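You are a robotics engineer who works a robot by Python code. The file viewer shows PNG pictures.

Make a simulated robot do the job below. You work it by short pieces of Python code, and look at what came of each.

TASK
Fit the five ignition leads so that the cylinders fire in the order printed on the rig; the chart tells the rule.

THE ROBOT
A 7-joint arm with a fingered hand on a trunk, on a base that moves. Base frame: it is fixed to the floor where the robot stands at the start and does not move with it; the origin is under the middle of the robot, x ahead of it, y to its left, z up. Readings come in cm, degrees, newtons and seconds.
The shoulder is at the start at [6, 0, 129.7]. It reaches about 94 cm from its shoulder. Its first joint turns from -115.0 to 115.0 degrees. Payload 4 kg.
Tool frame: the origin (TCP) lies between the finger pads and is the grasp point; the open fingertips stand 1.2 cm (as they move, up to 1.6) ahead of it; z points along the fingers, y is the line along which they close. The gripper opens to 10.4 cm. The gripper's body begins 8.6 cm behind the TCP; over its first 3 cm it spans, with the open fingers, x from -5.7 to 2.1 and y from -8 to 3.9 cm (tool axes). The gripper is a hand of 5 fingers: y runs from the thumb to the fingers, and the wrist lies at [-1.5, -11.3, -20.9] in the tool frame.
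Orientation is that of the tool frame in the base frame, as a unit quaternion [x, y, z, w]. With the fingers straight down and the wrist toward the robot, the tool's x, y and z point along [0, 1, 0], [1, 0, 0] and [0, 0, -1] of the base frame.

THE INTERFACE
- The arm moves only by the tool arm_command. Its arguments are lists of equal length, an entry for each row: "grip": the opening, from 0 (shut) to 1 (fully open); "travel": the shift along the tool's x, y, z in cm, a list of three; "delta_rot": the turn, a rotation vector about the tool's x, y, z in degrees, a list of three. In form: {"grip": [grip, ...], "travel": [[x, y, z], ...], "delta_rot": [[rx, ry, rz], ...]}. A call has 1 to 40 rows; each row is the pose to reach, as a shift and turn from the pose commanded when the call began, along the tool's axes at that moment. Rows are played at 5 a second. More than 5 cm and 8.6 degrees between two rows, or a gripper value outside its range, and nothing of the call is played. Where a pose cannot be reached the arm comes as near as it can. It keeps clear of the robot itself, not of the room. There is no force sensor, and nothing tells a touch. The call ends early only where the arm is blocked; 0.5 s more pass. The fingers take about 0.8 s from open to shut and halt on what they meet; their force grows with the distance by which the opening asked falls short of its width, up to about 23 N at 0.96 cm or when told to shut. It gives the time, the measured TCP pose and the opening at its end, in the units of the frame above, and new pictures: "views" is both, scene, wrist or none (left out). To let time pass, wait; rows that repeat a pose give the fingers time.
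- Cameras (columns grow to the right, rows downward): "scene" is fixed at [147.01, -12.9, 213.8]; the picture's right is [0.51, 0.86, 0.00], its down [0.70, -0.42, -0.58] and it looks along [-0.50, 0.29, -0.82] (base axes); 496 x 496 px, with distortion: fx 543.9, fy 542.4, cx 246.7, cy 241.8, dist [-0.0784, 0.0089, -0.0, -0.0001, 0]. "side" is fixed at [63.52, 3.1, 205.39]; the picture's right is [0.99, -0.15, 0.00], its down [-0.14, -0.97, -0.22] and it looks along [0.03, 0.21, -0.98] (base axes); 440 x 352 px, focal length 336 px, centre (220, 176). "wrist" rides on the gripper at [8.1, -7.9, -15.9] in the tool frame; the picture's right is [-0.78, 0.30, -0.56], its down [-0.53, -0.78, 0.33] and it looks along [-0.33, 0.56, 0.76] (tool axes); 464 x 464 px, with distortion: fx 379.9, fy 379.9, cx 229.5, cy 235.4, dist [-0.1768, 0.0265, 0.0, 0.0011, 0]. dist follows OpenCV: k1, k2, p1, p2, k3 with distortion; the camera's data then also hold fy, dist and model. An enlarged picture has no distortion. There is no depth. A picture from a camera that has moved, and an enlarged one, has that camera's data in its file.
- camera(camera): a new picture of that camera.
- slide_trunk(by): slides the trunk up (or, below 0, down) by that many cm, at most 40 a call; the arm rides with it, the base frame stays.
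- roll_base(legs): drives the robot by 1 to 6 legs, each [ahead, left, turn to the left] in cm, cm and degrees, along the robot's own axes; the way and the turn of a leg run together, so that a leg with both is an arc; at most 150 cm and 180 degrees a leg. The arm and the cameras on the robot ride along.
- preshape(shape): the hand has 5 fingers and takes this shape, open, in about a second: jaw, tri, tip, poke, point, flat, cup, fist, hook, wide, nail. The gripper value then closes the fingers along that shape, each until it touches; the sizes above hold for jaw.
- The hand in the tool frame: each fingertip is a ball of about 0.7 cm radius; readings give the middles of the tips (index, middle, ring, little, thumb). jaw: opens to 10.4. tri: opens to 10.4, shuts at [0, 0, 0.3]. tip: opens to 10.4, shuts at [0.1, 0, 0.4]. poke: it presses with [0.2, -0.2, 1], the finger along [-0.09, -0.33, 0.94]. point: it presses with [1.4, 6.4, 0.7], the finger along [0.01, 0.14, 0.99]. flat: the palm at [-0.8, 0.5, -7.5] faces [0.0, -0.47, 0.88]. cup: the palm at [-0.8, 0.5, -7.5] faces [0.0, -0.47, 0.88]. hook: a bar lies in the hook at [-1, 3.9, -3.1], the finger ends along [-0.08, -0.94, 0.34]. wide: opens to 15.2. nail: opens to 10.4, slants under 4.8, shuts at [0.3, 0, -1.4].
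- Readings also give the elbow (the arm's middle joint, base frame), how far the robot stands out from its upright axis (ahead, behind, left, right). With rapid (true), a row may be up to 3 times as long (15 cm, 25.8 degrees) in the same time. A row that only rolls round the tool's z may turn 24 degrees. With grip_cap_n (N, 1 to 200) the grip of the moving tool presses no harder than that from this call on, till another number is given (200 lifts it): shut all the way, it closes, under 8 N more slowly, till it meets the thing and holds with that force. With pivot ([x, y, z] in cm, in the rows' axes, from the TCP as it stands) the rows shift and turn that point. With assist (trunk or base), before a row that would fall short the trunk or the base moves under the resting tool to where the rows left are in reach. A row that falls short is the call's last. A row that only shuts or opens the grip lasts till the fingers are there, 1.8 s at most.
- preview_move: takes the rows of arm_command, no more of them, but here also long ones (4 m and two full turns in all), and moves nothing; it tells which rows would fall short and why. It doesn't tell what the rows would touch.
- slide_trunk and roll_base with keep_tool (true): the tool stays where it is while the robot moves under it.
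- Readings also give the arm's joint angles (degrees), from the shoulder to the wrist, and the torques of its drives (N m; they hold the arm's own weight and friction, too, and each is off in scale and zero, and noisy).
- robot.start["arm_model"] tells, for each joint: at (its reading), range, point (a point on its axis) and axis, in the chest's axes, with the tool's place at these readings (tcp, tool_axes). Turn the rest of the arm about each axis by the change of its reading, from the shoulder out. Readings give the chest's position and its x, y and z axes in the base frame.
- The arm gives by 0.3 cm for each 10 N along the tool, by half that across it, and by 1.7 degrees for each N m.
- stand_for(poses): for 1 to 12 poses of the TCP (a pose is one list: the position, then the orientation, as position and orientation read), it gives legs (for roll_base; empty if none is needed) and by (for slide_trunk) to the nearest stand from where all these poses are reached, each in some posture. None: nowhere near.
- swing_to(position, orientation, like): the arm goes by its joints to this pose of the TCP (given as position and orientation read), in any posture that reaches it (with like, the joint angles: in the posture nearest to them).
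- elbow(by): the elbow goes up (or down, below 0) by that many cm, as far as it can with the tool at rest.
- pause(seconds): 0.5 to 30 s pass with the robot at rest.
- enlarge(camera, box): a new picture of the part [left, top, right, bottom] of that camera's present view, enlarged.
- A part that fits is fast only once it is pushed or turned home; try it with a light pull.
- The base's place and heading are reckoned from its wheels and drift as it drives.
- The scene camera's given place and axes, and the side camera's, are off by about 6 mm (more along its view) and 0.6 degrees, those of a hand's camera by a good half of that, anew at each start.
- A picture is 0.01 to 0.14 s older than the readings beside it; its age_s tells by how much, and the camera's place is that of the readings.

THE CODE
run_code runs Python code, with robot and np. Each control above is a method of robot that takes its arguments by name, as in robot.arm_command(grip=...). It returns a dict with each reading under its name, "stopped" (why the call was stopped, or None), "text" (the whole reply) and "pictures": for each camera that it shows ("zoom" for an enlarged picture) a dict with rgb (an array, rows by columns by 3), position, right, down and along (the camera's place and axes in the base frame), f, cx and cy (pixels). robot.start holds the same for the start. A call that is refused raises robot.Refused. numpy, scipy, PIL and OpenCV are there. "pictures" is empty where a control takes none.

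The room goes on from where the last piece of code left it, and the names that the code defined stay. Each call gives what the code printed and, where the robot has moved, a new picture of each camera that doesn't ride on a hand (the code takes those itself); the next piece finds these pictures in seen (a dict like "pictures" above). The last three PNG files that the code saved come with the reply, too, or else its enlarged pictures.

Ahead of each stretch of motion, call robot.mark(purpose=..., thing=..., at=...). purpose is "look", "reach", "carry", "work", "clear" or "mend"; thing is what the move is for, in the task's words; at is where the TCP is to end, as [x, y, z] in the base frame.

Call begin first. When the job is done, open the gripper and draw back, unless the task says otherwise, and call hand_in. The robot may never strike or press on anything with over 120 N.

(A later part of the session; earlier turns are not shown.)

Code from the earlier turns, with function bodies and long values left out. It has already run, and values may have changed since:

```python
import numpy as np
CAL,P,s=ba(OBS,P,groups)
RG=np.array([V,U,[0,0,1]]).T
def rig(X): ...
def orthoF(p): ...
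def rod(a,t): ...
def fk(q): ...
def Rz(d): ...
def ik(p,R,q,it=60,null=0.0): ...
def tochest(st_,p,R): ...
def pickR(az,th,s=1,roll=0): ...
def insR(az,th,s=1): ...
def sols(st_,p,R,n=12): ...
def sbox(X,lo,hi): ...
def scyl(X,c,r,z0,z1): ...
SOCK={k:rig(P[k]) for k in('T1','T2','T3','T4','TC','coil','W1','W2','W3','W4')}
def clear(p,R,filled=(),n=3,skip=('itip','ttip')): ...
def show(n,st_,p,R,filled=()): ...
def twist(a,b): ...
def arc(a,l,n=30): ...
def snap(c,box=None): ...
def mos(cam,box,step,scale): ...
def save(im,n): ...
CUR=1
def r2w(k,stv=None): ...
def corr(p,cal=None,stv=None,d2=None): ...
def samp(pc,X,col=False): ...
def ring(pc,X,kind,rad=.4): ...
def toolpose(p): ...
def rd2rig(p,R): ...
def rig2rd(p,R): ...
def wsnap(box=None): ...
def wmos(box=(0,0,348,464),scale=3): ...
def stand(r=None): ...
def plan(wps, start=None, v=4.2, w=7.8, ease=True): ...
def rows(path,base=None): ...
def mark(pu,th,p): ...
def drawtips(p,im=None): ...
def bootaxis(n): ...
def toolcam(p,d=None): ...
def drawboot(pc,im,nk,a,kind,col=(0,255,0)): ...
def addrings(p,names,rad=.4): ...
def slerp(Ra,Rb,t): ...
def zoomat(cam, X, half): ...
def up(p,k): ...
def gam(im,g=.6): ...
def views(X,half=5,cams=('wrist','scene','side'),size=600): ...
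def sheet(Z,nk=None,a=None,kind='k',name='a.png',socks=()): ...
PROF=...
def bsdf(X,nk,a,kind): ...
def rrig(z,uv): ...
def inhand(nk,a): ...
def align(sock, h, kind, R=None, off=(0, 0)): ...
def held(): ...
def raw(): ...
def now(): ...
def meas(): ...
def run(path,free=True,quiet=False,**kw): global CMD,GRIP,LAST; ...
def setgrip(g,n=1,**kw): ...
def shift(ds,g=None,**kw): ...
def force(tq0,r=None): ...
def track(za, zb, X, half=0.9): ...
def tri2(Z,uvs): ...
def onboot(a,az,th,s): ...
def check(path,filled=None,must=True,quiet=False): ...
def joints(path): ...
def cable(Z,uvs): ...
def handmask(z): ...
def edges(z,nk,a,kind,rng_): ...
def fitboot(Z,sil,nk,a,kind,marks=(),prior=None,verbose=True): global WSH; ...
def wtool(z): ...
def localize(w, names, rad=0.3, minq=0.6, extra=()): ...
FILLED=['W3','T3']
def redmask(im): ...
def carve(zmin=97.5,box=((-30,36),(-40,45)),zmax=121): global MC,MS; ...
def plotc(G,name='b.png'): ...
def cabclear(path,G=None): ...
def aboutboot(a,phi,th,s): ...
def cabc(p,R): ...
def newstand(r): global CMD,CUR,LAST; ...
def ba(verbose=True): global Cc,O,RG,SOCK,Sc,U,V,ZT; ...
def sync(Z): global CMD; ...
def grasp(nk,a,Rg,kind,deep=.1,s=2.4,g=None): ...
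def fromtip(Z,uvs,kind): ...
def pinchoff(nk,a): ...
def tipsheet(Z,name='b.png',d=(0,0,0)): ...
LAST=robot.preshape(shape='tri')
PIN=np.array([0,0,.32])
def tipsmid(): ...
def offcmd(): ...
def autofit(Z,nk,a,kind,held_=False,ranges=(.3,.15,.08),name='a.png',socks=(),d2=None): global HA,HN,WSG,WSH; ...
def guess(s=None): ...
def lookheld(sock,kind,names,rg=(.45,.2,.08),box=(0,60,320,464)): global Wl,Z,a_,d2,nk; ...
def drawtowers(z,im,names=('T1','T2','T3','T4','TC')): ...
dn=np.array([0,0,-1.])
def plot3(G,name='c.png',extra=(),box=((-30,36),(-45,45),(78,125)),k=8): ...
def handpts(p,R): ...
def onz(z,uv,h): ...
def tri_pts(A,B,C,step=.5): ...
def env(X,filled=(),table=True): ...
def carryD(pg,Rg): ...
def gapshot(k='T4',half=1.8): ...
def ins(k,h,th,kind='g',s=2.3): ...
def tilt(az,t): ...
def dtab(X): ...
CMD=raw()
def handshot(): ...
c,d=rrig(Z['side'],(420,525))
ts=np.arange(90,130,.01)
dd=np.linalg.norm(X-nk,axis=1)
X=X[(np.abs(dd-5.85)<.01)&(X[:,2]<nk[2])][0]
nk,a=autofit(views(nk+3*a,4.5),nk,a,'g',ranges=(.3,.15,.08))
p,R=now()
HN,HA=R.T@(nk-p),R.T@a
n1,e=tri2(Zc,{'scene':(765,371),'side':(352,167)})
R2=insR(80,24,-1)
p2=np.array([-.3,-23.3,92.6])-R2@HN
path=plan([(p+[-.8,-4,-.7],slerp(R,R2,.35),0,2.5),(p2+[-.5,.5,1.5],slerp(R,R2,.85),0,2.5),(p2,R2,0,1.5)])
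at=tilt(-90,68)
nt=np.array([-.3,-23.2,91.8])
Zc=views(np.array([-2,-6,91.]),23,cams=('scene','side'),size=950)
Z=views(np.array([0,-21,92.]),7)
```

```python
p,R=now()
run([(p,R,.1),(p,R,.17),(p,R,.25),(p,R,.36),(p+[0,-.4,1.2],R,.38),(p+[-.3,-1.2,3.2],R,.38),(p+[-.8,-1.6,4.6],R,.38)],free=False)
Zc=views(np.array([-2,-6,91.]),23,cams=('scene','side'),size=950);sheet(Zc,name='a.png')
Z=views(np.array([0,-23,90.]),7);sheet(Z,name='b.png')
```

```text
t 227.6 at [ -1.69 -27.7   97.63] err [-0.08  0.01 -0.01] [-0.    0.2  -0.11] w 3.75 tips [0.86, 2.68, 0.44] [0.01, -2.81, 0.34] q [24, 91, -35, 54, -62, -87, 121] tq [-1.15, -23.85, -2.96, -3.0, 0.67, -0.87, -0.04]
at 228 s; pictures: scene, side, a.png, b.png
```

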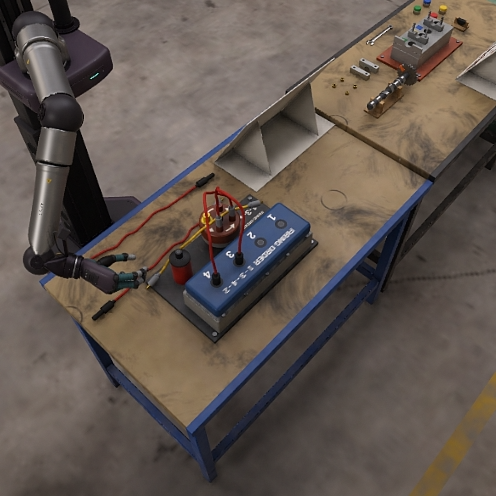

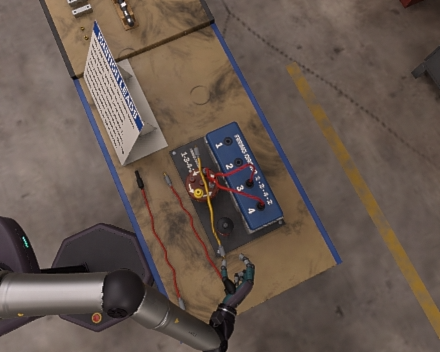

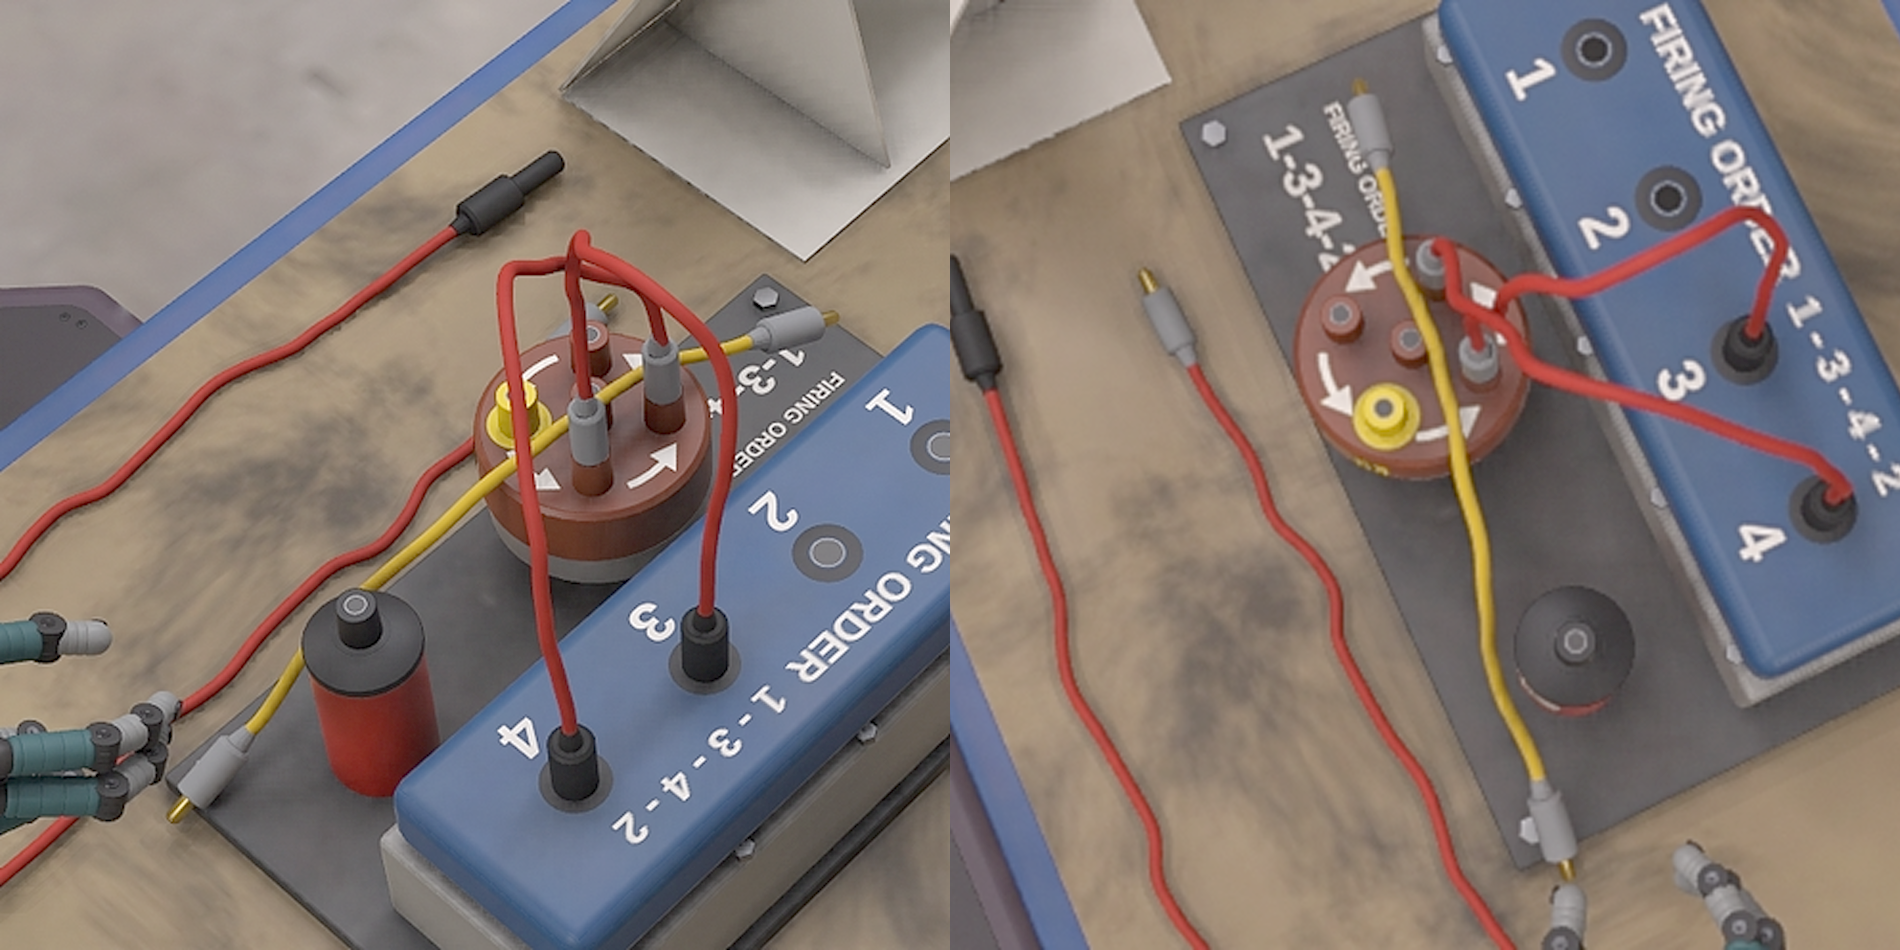

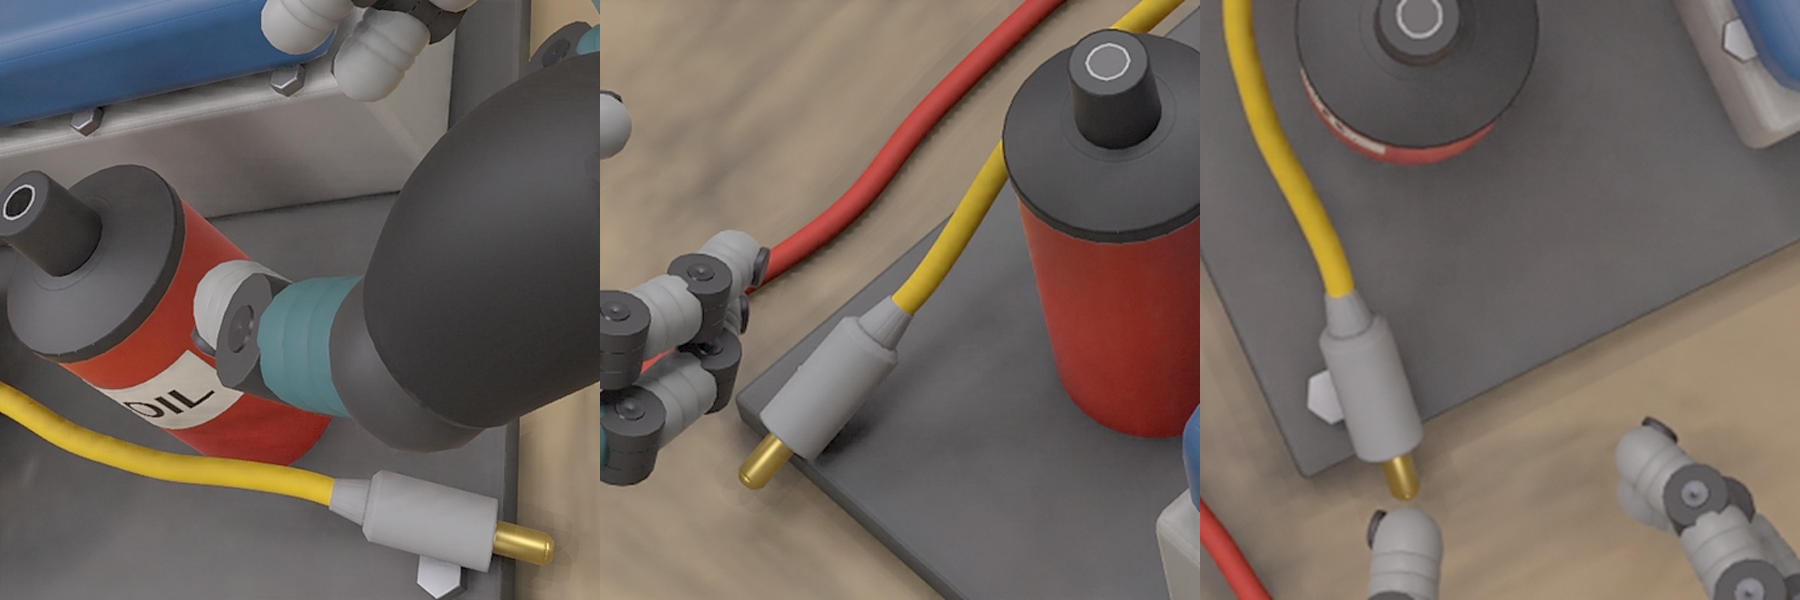

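```python
def meas(Z,n_uv,t_uv,kind,name,cams=('wrist','scene','side')):
    nk,e=tri2(Z,n_uv);tp,e2=tri2(Z,t_uv);a=(tp-nk)/np.linalg.norm(tp-nk)
    return autofit(views(nk+3*a,4.5,cams=cams),nk,a,kind,name=name)
Y2=meas(Zc,{'scene':(249,729),'side':(587,779)},{'scene':(173,819),'side':(618,877)},'g','a.png')
Y1=meas(Zc,{'scene':(752,343),'side':(433,169)},{'scene':(836,316),'side':(408,80)},'g','b.png',('scene','side'))
print(rig(P['b2']),rig(P['pc2']))
for nm,(nk,a) in (('Y2',Y2),('Y1',Y1)):
  for s_ in(1,-1):
    for phi in range(-90,91,15):
        Rg=aboutboot(a,phi,24,s_);n_=Rg[:,2]-a*(a@Rg[:,2]);n_/=np.linalg.norm(n_);pg=nk+2.4*a-Rg@PIN+.1*n_
        cl=clear(pg,Rg,FILLED,2,skip=())
        if cl[0][0]>-.1:
            c=np.cross(a,dn);Ru=rod(c/np.linalg.norm(c),np.arccos(-a[2]))@Rg;h=np.degrees(np.arctan2(Ru[1,2],Ru[0,2]))
            o=sols(stand(),pg,Rg,5);print(nm,s_,phi,'h',int(h),cl,[(int(m),q.round().astype(int).tolist()) for m,q in o[:1]])
```

```text
{'wrist': (35, 0.09), 'scene': (55, 0.11), 'side': (55, 0.1)} neck [ -3.18 -21.22  83.99] tip [ -3.75 -26.5   81.19] axis [-0.094 -0.879 -0.467] wshift [ 0.03 -0.07 -0.01]
{'scene': (51, 0.09), 'side': (31, 0.34)} neck [ 2.41  8.95 91.04] tip [ 3.63 14.45 88.97] axis [ 0.202  0.917 -0.345] wshift [0. 0. 0.]
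[ -4.41095757 -23.3517812   81.63201453] [ -5.85865698 -24.88181659  81.02950973]
Y2 1 -15 h 98 [(0.1, 'coilb', 'p1'), (0.3, 'plate', 'ttip')] []
Y2 1 0 h 83 [(0.7, 'plate', 'itip'), (1.1, 'coilb', 'lD')] []
Y2 1 15 h 68 [(0.3, 'plate', 'itip'), (1.5, 'table', 'itip')] [(19, [8, 102, -42, 22, -133, -87, -12])]
Y2 -1 -30 h 113 [(0.0, 'plate', 'itip'), (1.2, 'table', 'itip')] [(47, [16, 87, -9, 49, 30, 40, -43])]
Y2 -1 -15 h 98 [(0.4, 'plate', 'itip'), (1.6, 'table', 'itip')] [(64, [42, 88, 38, 67, -62, 21, 13])]
Y2 -1 0 h 83 [(0.8, 'plate', 'ttip'), (2.0, 'table', 'ttip')] [(73, [21, 79, 0, 78, -44, -17, 33])]
Y2 -1 15 h 68 [(0.3, 'plate', 'ttip'), (1.5, 'table', 'ttip')] [(67, [18, 81, -4, 85, -16, -38, 15])]
Y1 1 -75 h -27 [(0.5, 'dist', 'lD'), (2.6, 'T2', 'lM')] [(35, [-54, 120, -52, 66, 64, -71, 19])]
Y1 1 -60 h -42 [(1.1, 'dist', 'lD'), (2.3, 'chart', 'cam')] [(41, [-60, 114, -53, 75, 59, -54, 29])]
Y1 1 -45 h -57 [(0.8, 'chart', 'cam'), (1.6, 'dist', 'lD')] [(61, [-45, 91, -29, 81, 36, -54, 17])]
Y1 1 0 h -102 [(1.5, 'T4', 'lM'), (1.6, 'cover', 'iPIP')] [(68, [-39, 79, -33, 70, 48, 8, 7])]
Y1 1 15 h -117 [(0.4, 'cover', 'iPIP'), (1.4, 'T4', 'p1')] [(55, [-17, 76, 1, 58, -25, 28, 58])]
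Y1 -1 -90 h -12 [(1.5, 'dist', 'iPIP'), (3.5, 'T2', 'iM')] [(48, [-63, 101, -58, 79, -36, -15, -83])]
Y1 -1 -75 h -27 [(2.1, 'dist', 'iPIP'), (4.1, 'chart', 'wr')] [(72, [-5, 81, 31, 75, 71, -37, 87])]
Y1 -1 -60 h -42 [(2.6, 'dist', 'iPIP'), (3.7, 'cover', 'ttip')] [(49, [-6, 79, 29, 66, -70, 38, -123])]
Y1 -1 -45 h -57 [(3.1, 'dist', 'iPIP'), (3.3, 'cover', 'ttip')] [(27, [-7, 82, 30, 52, 136, -51, 36])]
Y1 -1 -30 h -72 [(2.9, 'cover', 'tIP'), (3.5, 'dist', 'iPIP')] [(18, [-8, 92, 38, 29, -38, 74, -153])]
Y1 -1 -15 h -87 [(2.1, 'cover', 'tIP'), (3.4, 'head', 'ttip')] []
Y1 -1 0 h -102 [(1.5, 'cover', 'tIP'), (3.1, 'head', 'ttip')] []
Y1 -1 15 h -117 [(0.5, 'cover', 'tP'), (3.0, 'head', 'ttip')] []
at 228 s; pictures: a.png, b.png
```

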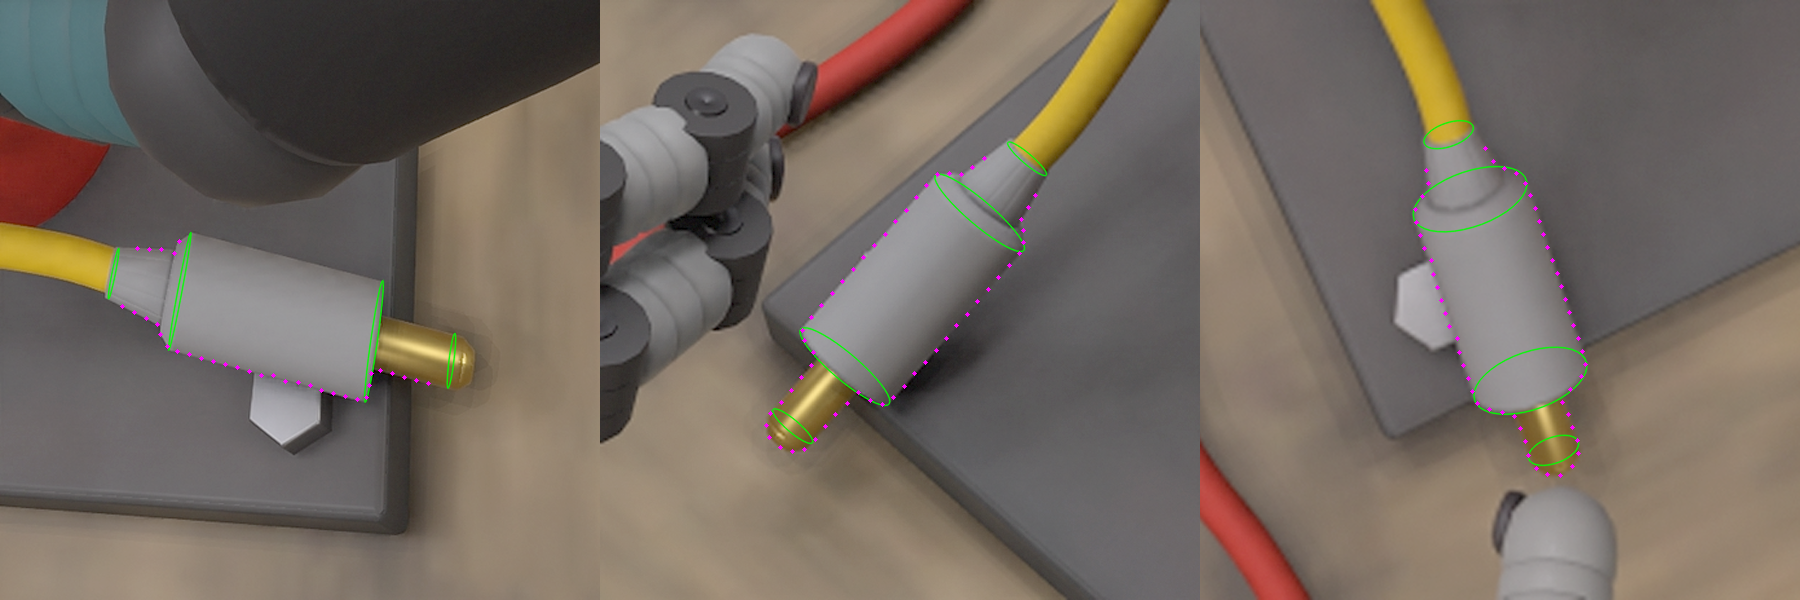

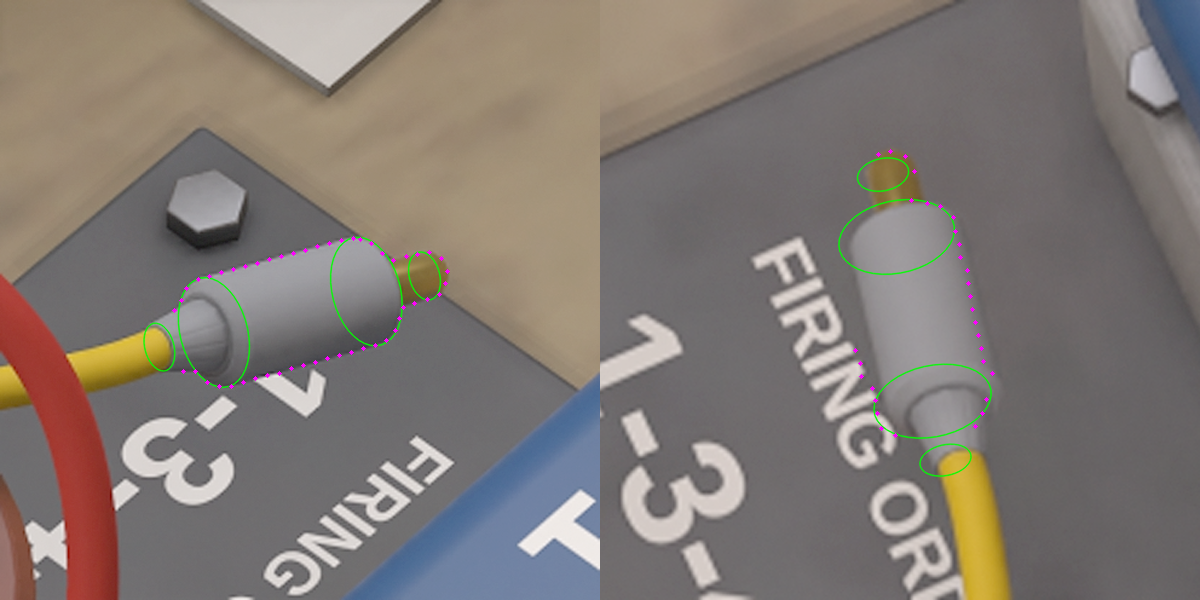

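```python
nk,a=Y2;Rg=aboutboot(a,-2,24,-1);n_=Rg[:,2]-a*(a@Rg[:,2]);n_/=np.linalg.norm(n_);pg=nk+2.6*a-Rg@[-.08,0,.32]+.12*n_;print(pg,Rg.round(2))
p,R=now()
path=plan([(pg-9*Rg[:,2]+[0,-1.5,0],slerp(R,Rg,.75),.3),(pg-5*Rg[:,2],Rg,.27),(pg-2.4*Rg[:,2],Rg,.26,2.5)]);check(path);print(joints(path)[-1].round())
for y in(-2.1,):print('thumb',pg+Rg@[0,y,.33])
mark('reach','boot of the yellow lead',pg);run(path);TQ0=np.array(LAST['joint torques'])
Z=views(nk+3*a,4.5);nk,a=autofit(Z,nk,a,'g',ranges=(.3,.15,.08))
```

```text
[ -3.4104865  -23.39463127  82.99433958] [[ 0.09  1.   -0.02]
 [ 0.99 -0.09  0.07]
 [ 0.07 -0.03 -1.  ]]
Traceback (most recent call last):
  File "code122", line 3, in <module>
    path=plan([(pg-9*Rg[:,2]+[0,-1.5,0],slerp(R,Rg,.75),.3),(pg-5*Rg[:,2],Rg,.27),(pg-2.4*Rg[:,2],Rg,.26,2.5)]);check(path);print(joints(path)[-1].round())
                                                                                                                ~~~~~^^^^^^
  File "code36", line 5, in check
    pv=robot.preview_move(**rows(path[:40]));ok=pv['text'].startswith('every row') or 'every row is in reach' in pv['text']
                            ~~~~^^^^^^^^^^^
  File "code17", line 36, in rows
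    p0,R0=base or meas();out=dict(grip=[],travel=[],delta_rot=[])
                  ~~~~^^
TypeError: meas() missing 5 required positional arguments: 'Z', 'n_uv', 't_uv', 'kind', and 'name'
at 228 s; pictures: none, as the robot has not moved
```

```python
measboot=meas
def meas():return CMD
check(path);print(joints(path)[-1].round(),'thumb',pg+Rg@[0,-2.1,.33])
mark('reach','boot of the yellow lead',pg);run(path);TQ0=np.array(LAST['joint torques'])
Z=views(nk+3*a,4.5);nk,a=autofit(Z,nk,a,'g',ranges=(.3,.15,.08))
```

```text
12 rows; clearance [(2.7, 'coilb', 'iPIP', 10), (2.7, 'coilb', 'iPIP', 11)] | every row is in reach
[-10.  90. -48.  79. -50. -44.  87.   0.] thumb [ -5.50910303 -23.18282532  82.73005396]
t 231.9 at [ -3.36 -23.52  85.41] err [-0.01  0.04  0.02] [-0.2  -0.22  0.05] w 2.64 tips [0.94, 2.11, 0.47] [-0.03, -2.22, 0.28] q [-11, 91, -49, 79, -49, -45, 86] tq [-0.86, -20.78, -6.47, -0.26, 0.41, -0.13, -0.02]
{'wrist': (27, 0.05), 'scene': (17, 0.08), 'side': (3, 0.09)} neck [ -3.22 -21.24  84.02] tip [ -3.76 -26.49  81.17] axis [-0.089 -0.875 -0.475] wshift [-0.02  0.02 -0.01]
at 232 s; pictures: scene, side, a.png
```

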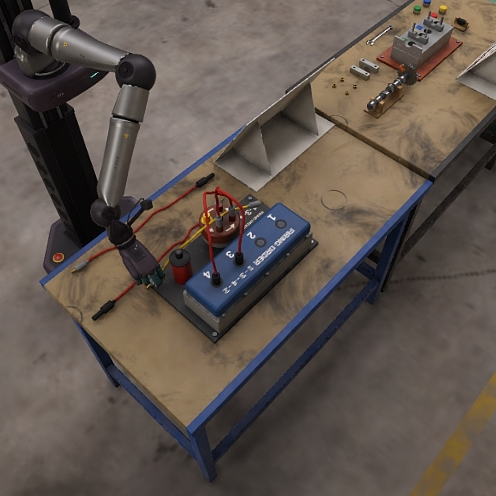

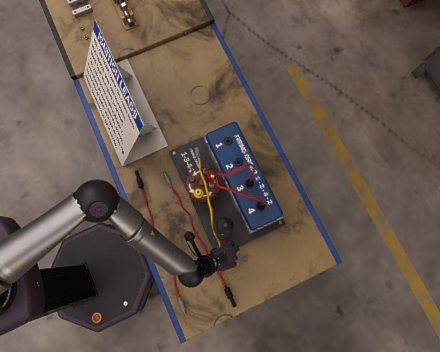

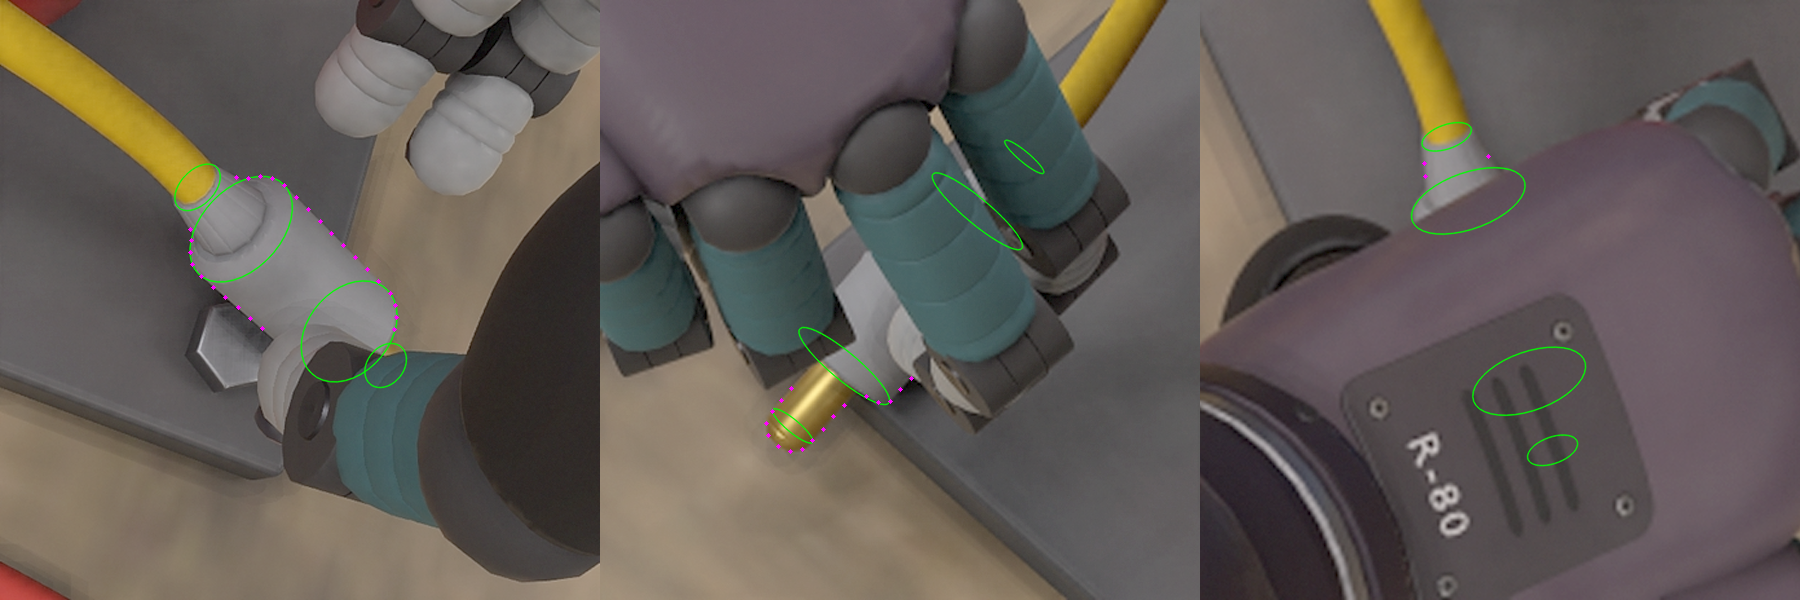

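```python
run([(pg-1.3*Rg[:,2],Rg,.26),(pg-.4*Rg[:,2],Rg,.26),(pg,Rg,.26),(pg,Rg,0)],free=False);print(force(TQ0),LAST['fingertips'])
h0=handshot()
Z=views(nk+3*a,4.5);nk,a=autofit(Z,nk,a,'g',True,ranges=(.3,.15,.08))
```

```text
t 234.6 at [ -3.39 -23.42  83.04] err [ 0.03 -0.02  0.04] [-0.19 -0.09  0.02] w 1.2 tips [0.88, 1.18, 0.25] [0.12, -1.13, 0.16] q [-10, 94, -48, 77, -47, -44, 85] tq [-1.41, -21.02, -6.34, -0.8, 0.48, -0.12, 0.03]
[-1.3 -0.2  1. ] [[0.88, 1.18, 0.25], [-1.01, 1.28, 0.32], [-2.46, -0.72, -6.32], [-3.62, -0.83, -6.81], [0.12, -1.13, 0.16]]
{'wrist': (11, 0.21), 'scene': (6, 0.33), 'side': (2, 0.12)} neck [ -3.06 -21.18  83.98] tip [ -3.38 -26.44  81.11] axis [-0.053 -0.876 -0.479] wshift [-0.01  0.   -0.  ]
pinch s 2.52 off [ 0.03 -0.    0.06] axis in tool [-0.906  0.04   0.421] tipline 0.132
at 235 s; pictures: scene, side, a.png
```

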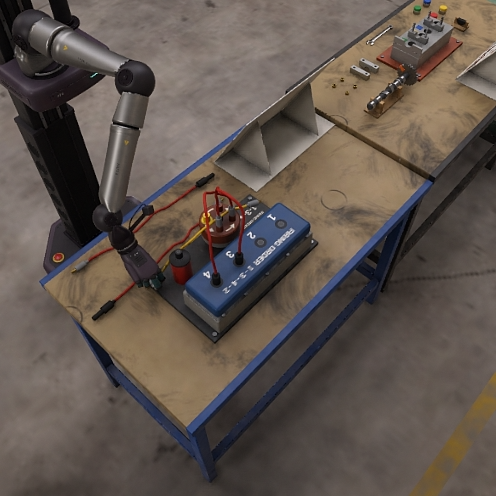

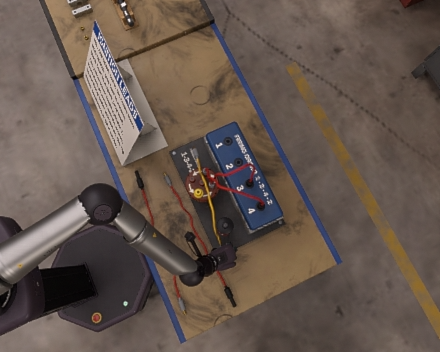

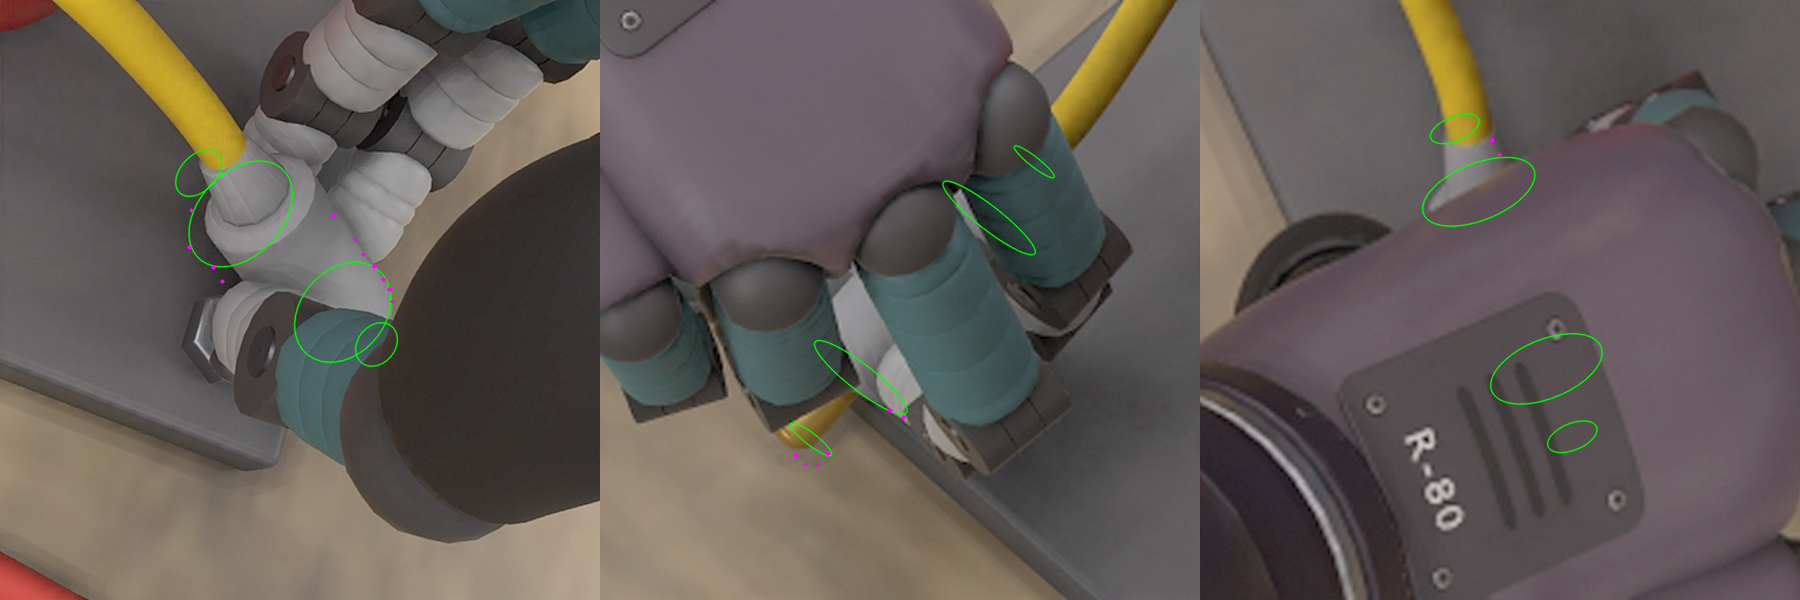

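```python
n1,e=tri2(Z,{'wrist':(223,157),'side':(269,138)});print(n1,e)
c,d=rrig(Z['scene'],(201,433));X=c+np.arange(100,200,.005)[:,None]*d;dd=np.linalg.norm(X-n1,axis=1);i=np.abs(dd-5.6).argmin();print(dd.min(),X[np.abs(dd-5.6)<.003])
def inhand(nk,a):
    p,R=now();n=R.T@(nk-p);b=R.T@a;T=np.array(LAST['fingertips'])[[0,1,4]]
    for nm,t in zip('imt',T):
        s=(t-n)@b;o=t-n-s*b;m=np.cross([0,1,0],b);m*=np.sign(m[2])/np.linalg.norm(m);print(nm,'s %.2f dist %.2f beyond %.2f'%(s,np.linalg.norm(o),o@m),end=' | ')
    print('theta %.1f'%np.degrees(np.arcsin(b[2])),'lat %.1f'%np.degrees(np.arcsin(b[1])))
X=X[np.abs(dd-5.6)<.003];X=X[np.argmin(np.linalg.norm(X-(nk+5.6*a),axis=1))];a1=(X-n1)/np.linalg.norm(X-n1);inhand(n1,a1)
nk,a=autofit(Z,n1,a1,'g',False,ranges=(.15,.08));inhand(nk,a)
```

```text
[ -2.89396777 -21.37233184  84.38711051] [0.05, 0.05]
5.4010769046343245 [[ -1.98627797 -26.89390636  84.11831733]
 [ -1.98863859 -26.89274062  84.11406662]
 [ -1.99099921 -26.89157487  84.10981592]
 [ -1.99335984 -26.89040912  84.10556522]
 [ -3.38376748 -26.20378365  81.60190049]
 [ -3.38612811 -26.20261791  81.59764979]
 [ -3.38848873 -26.20145216  81.59339908]
 [ -3.39084935 -26.20028641  81.58914838]]
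i s 1.81 dist 1.19 beyond 0.80 | m s 3.54 dist 0.97 beyond 0.03 | t s 2.44 dist 1.48 beyond 0.38 | theta 26.1 lat 0.3
{'wrist': (14, 0.11), 'side': (3, 0.13)} neck [ -2.9  -21.25  84.47] tip [ -3.61 -26.41  81.49] axis [-0.119 -0.86  -0.497] wshift [-0.   -0.01 -0.  ]
i s 1.92 dist 1.26 beyond 0.82 | m s 3.65 dist 1.10 beyond 0.05 | t s 2.63 dist 1.39 beyond 0.40 | theta 26.0 lat -1.5
at 235 s; pictures: a.png
```

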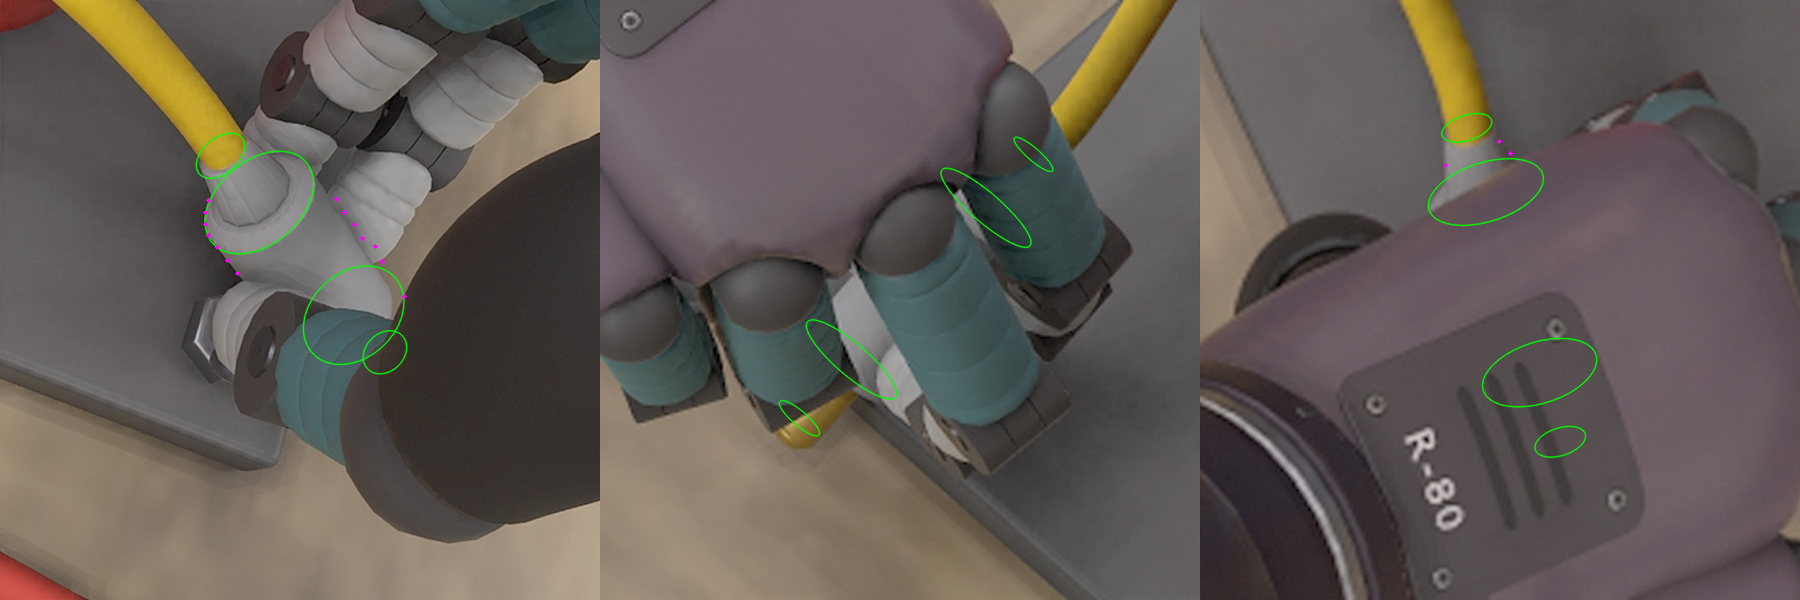

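```python
p,R=now();HN,HA=R.T@(n1-p),R.T@a1
pe,Re=align('coil',1.0,'g',insR(84,27,-1));print(pe,clear(pe-[0,0,2.9],Re,FILLED,3))
path=plan([(p+[-.3,-.6,4],R,0,2.5),(np.array([-3.8,-23.5,94.]),slerp(R,Re,.4),0),(pe+[-2.2,-3.5,2.2],slerp(R,Re,.85),0),(pe+[0,-.2,.9],Re,0,3),(pe,Re,0,1.5)]);check(path)
print([clear(p_,R_,FILLED,1,skip=())[0][:2] for p_,R_,g in path])
mark('carry','yellow lead to the coil',pe);run(path);TQ0=np.array(LAST['joint torques']);print(LAST['fingertips'])
nk,a=held();Z=views(nk+4*a,4.5);h1=handshot();save(np.hstack([h0,h1]),'b.png')
nk,a=autofit(Z,nk,a,'g',False,ranges=(.4,.25,.12,.08),socks=('coil',));inhand(nk,a);sheet(Z,name='c.png')
```

```text
[  0.72156456 -16.27076821  98.54932631] [(1.6, 'coil', 'mD'), (2.3, 'coilb', 'rD'), (5.0, 'cover', 'mD')]
13 rows; clearance [(2.7, 'coilb', 'iM', 0), (3.1, 'coilb', 'iPIP', 1)] | every row is in reach
[(1.8, 'plate'), (3.1, 'coilb'), (3.5, 'coilb'), (3.6, 'coilb'), (3.5, 'coilb'), (4.0, 'coilb'), (5.2, 'coilb'), (6.0, 'coil'), (6.7, 'coil'), (6.4, 'coil'), (5.0, 'coil'), (4.1, 'coil'), (3.9, 'coil')]
t 237.8 at [  0.65 -16.49  98.59] err [-0.07 -0.22  0.04] [ 0.08  0.2  -0.16] w 1.2 tips [0.88, 1.18, 0.25] [0.12, -1.13, 0.16] q [12, 85, -32, 66, -61, -82, 116] tq [-1.11, -22.29, -2.73, -3.2, 0.87, -0.88, -0.03]
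[[0.88, 1.18, 0.25], [-0.76, 1.33, 0.29], [-2.52, -0.53, -6.55], [-3.72, -0.61, -7.17], [0.12, -1.13, 0.16]]
{'wrist': (15, 0.1), 'scene': (8, 0.08), 'side': (9, 0.17)} neck [  0.87 -16.59 101.27] tip [  0.95 -16.17  95.29] axis [ 0.014  0.07  -0.997] wshift [0.2  0.03 0.1 ]
tip - coil [-0.05  0.32  1.25]
i s 2.10 dist 1.20 beyond 0.70 | m s 3.54 dist 1.11 beyond -0.09 | t s 2.68 dist 1.36 beyond 0.24 | theta 30.2 lat 0.7
at 238 s; pictures: scene, side, b.png, a.png, c.png
```

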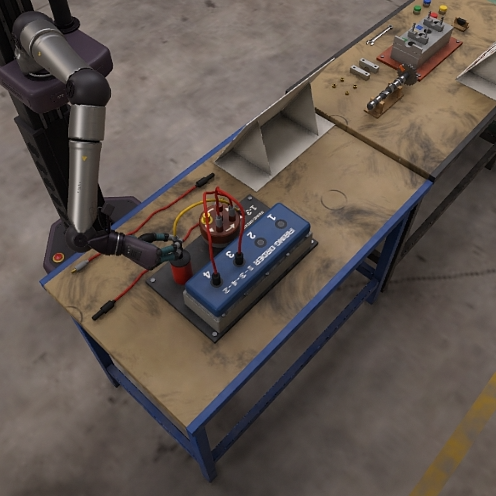

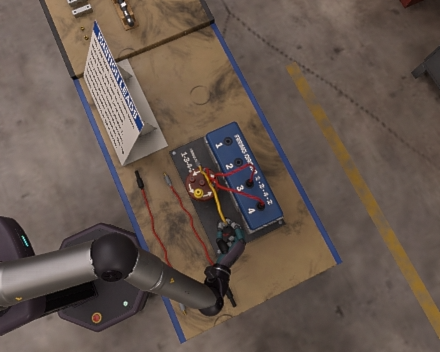

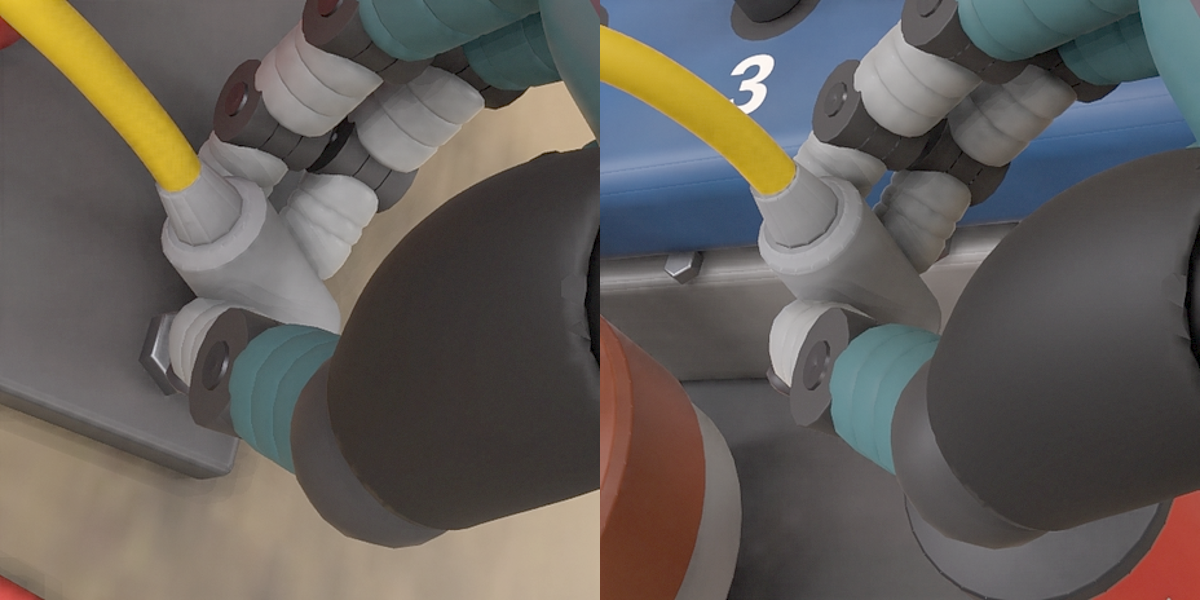

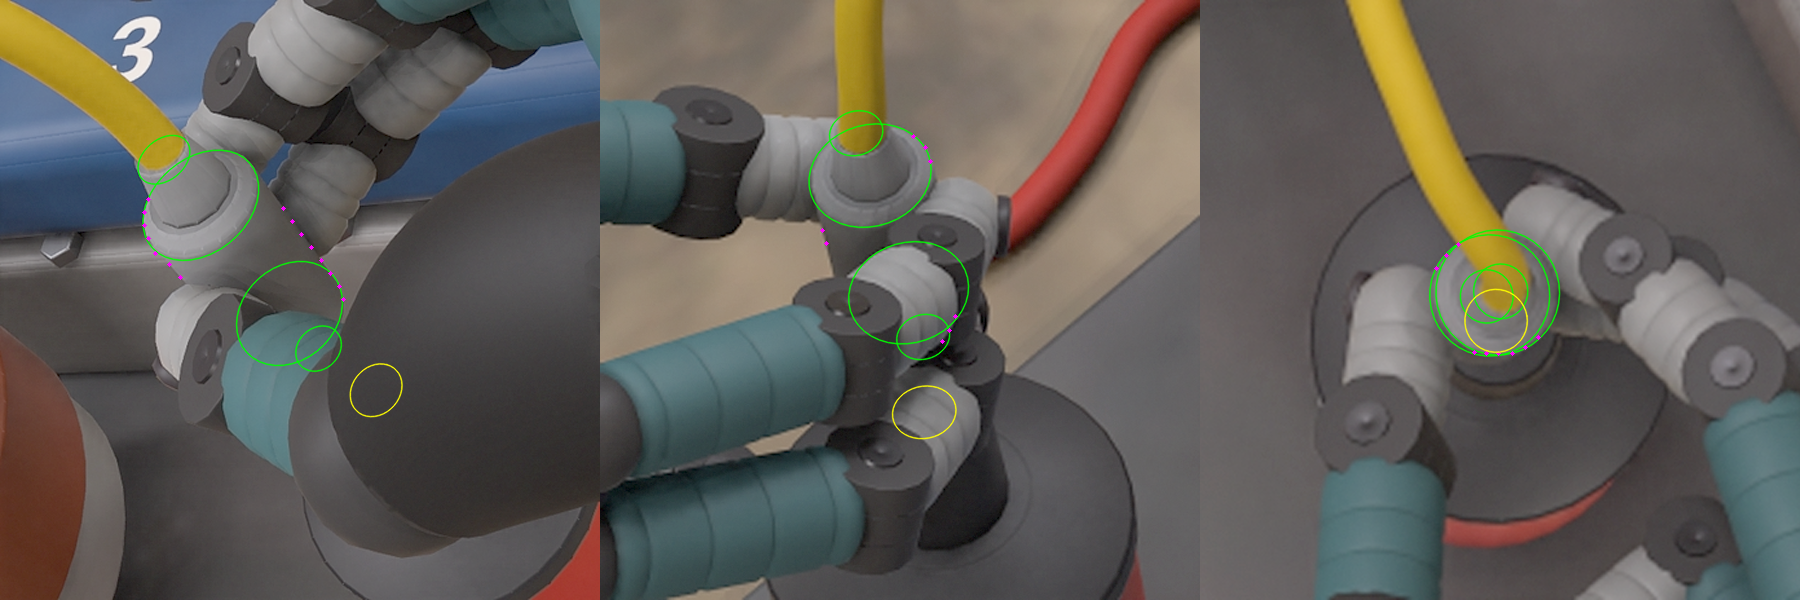

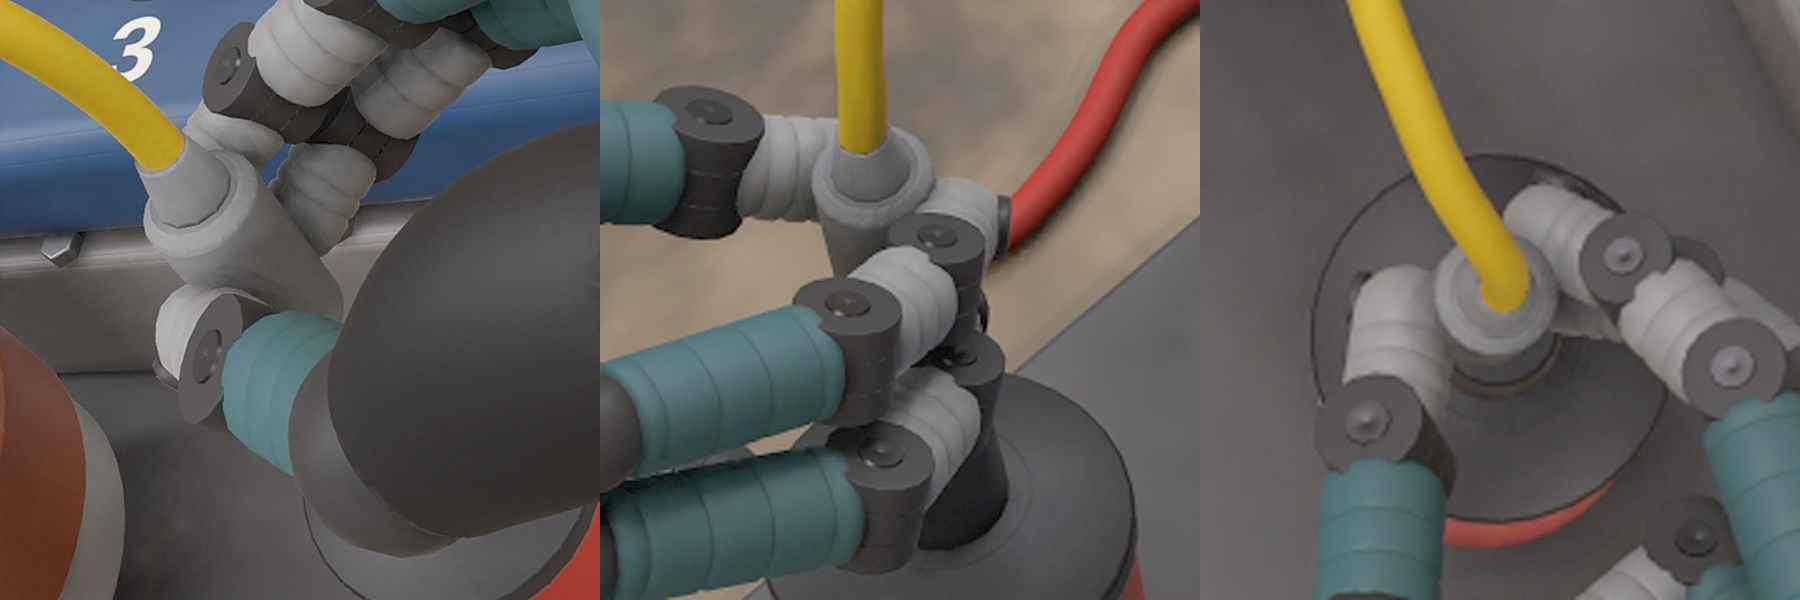

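```python
def manfit(Z,sil,nk,a,kind,socks=(),name='a.png'):
    global HN,HA
    nk,a=fitboot(Z,sil,nk,a,kind,prior=lambda n,b,sh:sh/.08,verbose=False);sh=WSH.copy();Z=dict(Z)
    if 'wrist' in Z:q=dict(Z['wrist']);q['position']=np.array(q['position'])+r2w(CUR)[0].T@RG@sh;Z['wrist']=q
    print({c:[round(float(bsdf(x[0]+(((nk+3*a-x[0])@x[1])+np.arange(-6,6,.02))[:,None]*x[1],nk,a,kind).min())*10,1) for x in [rrig(Z[c],uv) for uv in sil[c]]] for c in sil})
    tip=nk+PROF[kind][-1,0]*a;print('neck',nk.round(2),'tip',tip.round(2),'axis',a.round(3),'wshift',sh.round(2),[(k,(tip-SOCK[k]).round(2)) for k in socks])
    p,R=now();HN,HA=R.T@(nk-p),R.T@a;sheet(Z,nk,a,kind,name,socks);return nk,a
sil={'wrist':[(145,225),(150,244),(166,265),(182,285),(250,165),(268,190),(300,232),(328,270),(342,295),(230,153),(142,177),(150,196),(190,138),(212,151)],
'scene':[(212,180),(213,195),(219,222),(226,250),(232,272),(333,165),(329,148),(310,131),(222,157),(335,180)],
'side':[(236,290),(295,353),(260,343),(335,338),(357,295),(253,252),(240,315),(348,262)]}
nk,a=manfit(Z,sil,nk,a,'g',('coil',));inhand(nk,a)
```

```text
{'wrist': [-0.2, -0.1, 0.1, 0.5, 0.0, -0.1, -0.2, -0.5, -0.0, -0.0, -0.4, -0.2, 1.0, 0.1], 'scene': [-0.1, -0.2, 0.2, 0.7, 0.9, 0.1, 0.6, 0.7, -0.1, -0.3], 'side': [-0.5, -0.2, -0.0, -0.2, -0.1, -0.5, -0.4, -0.3]}
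neck [  0.83 -16.57 101.12] tip [  1.06 -16.15  95.13] axis [ 0.038  0.069 -0.997] wshift [0.17 0.   0.02] [('coil', array([0.06, 0.33, 1.1 ]))]
i s 1.97 dist 1.19 beyond 0.69 | m s 3.41 dist 1.07 beyond -0.10 | t s 2.50 dist 1.38 beyond 0.23 | theta 30.2 lat 2.1
at 238 s; pictures: a.png
```

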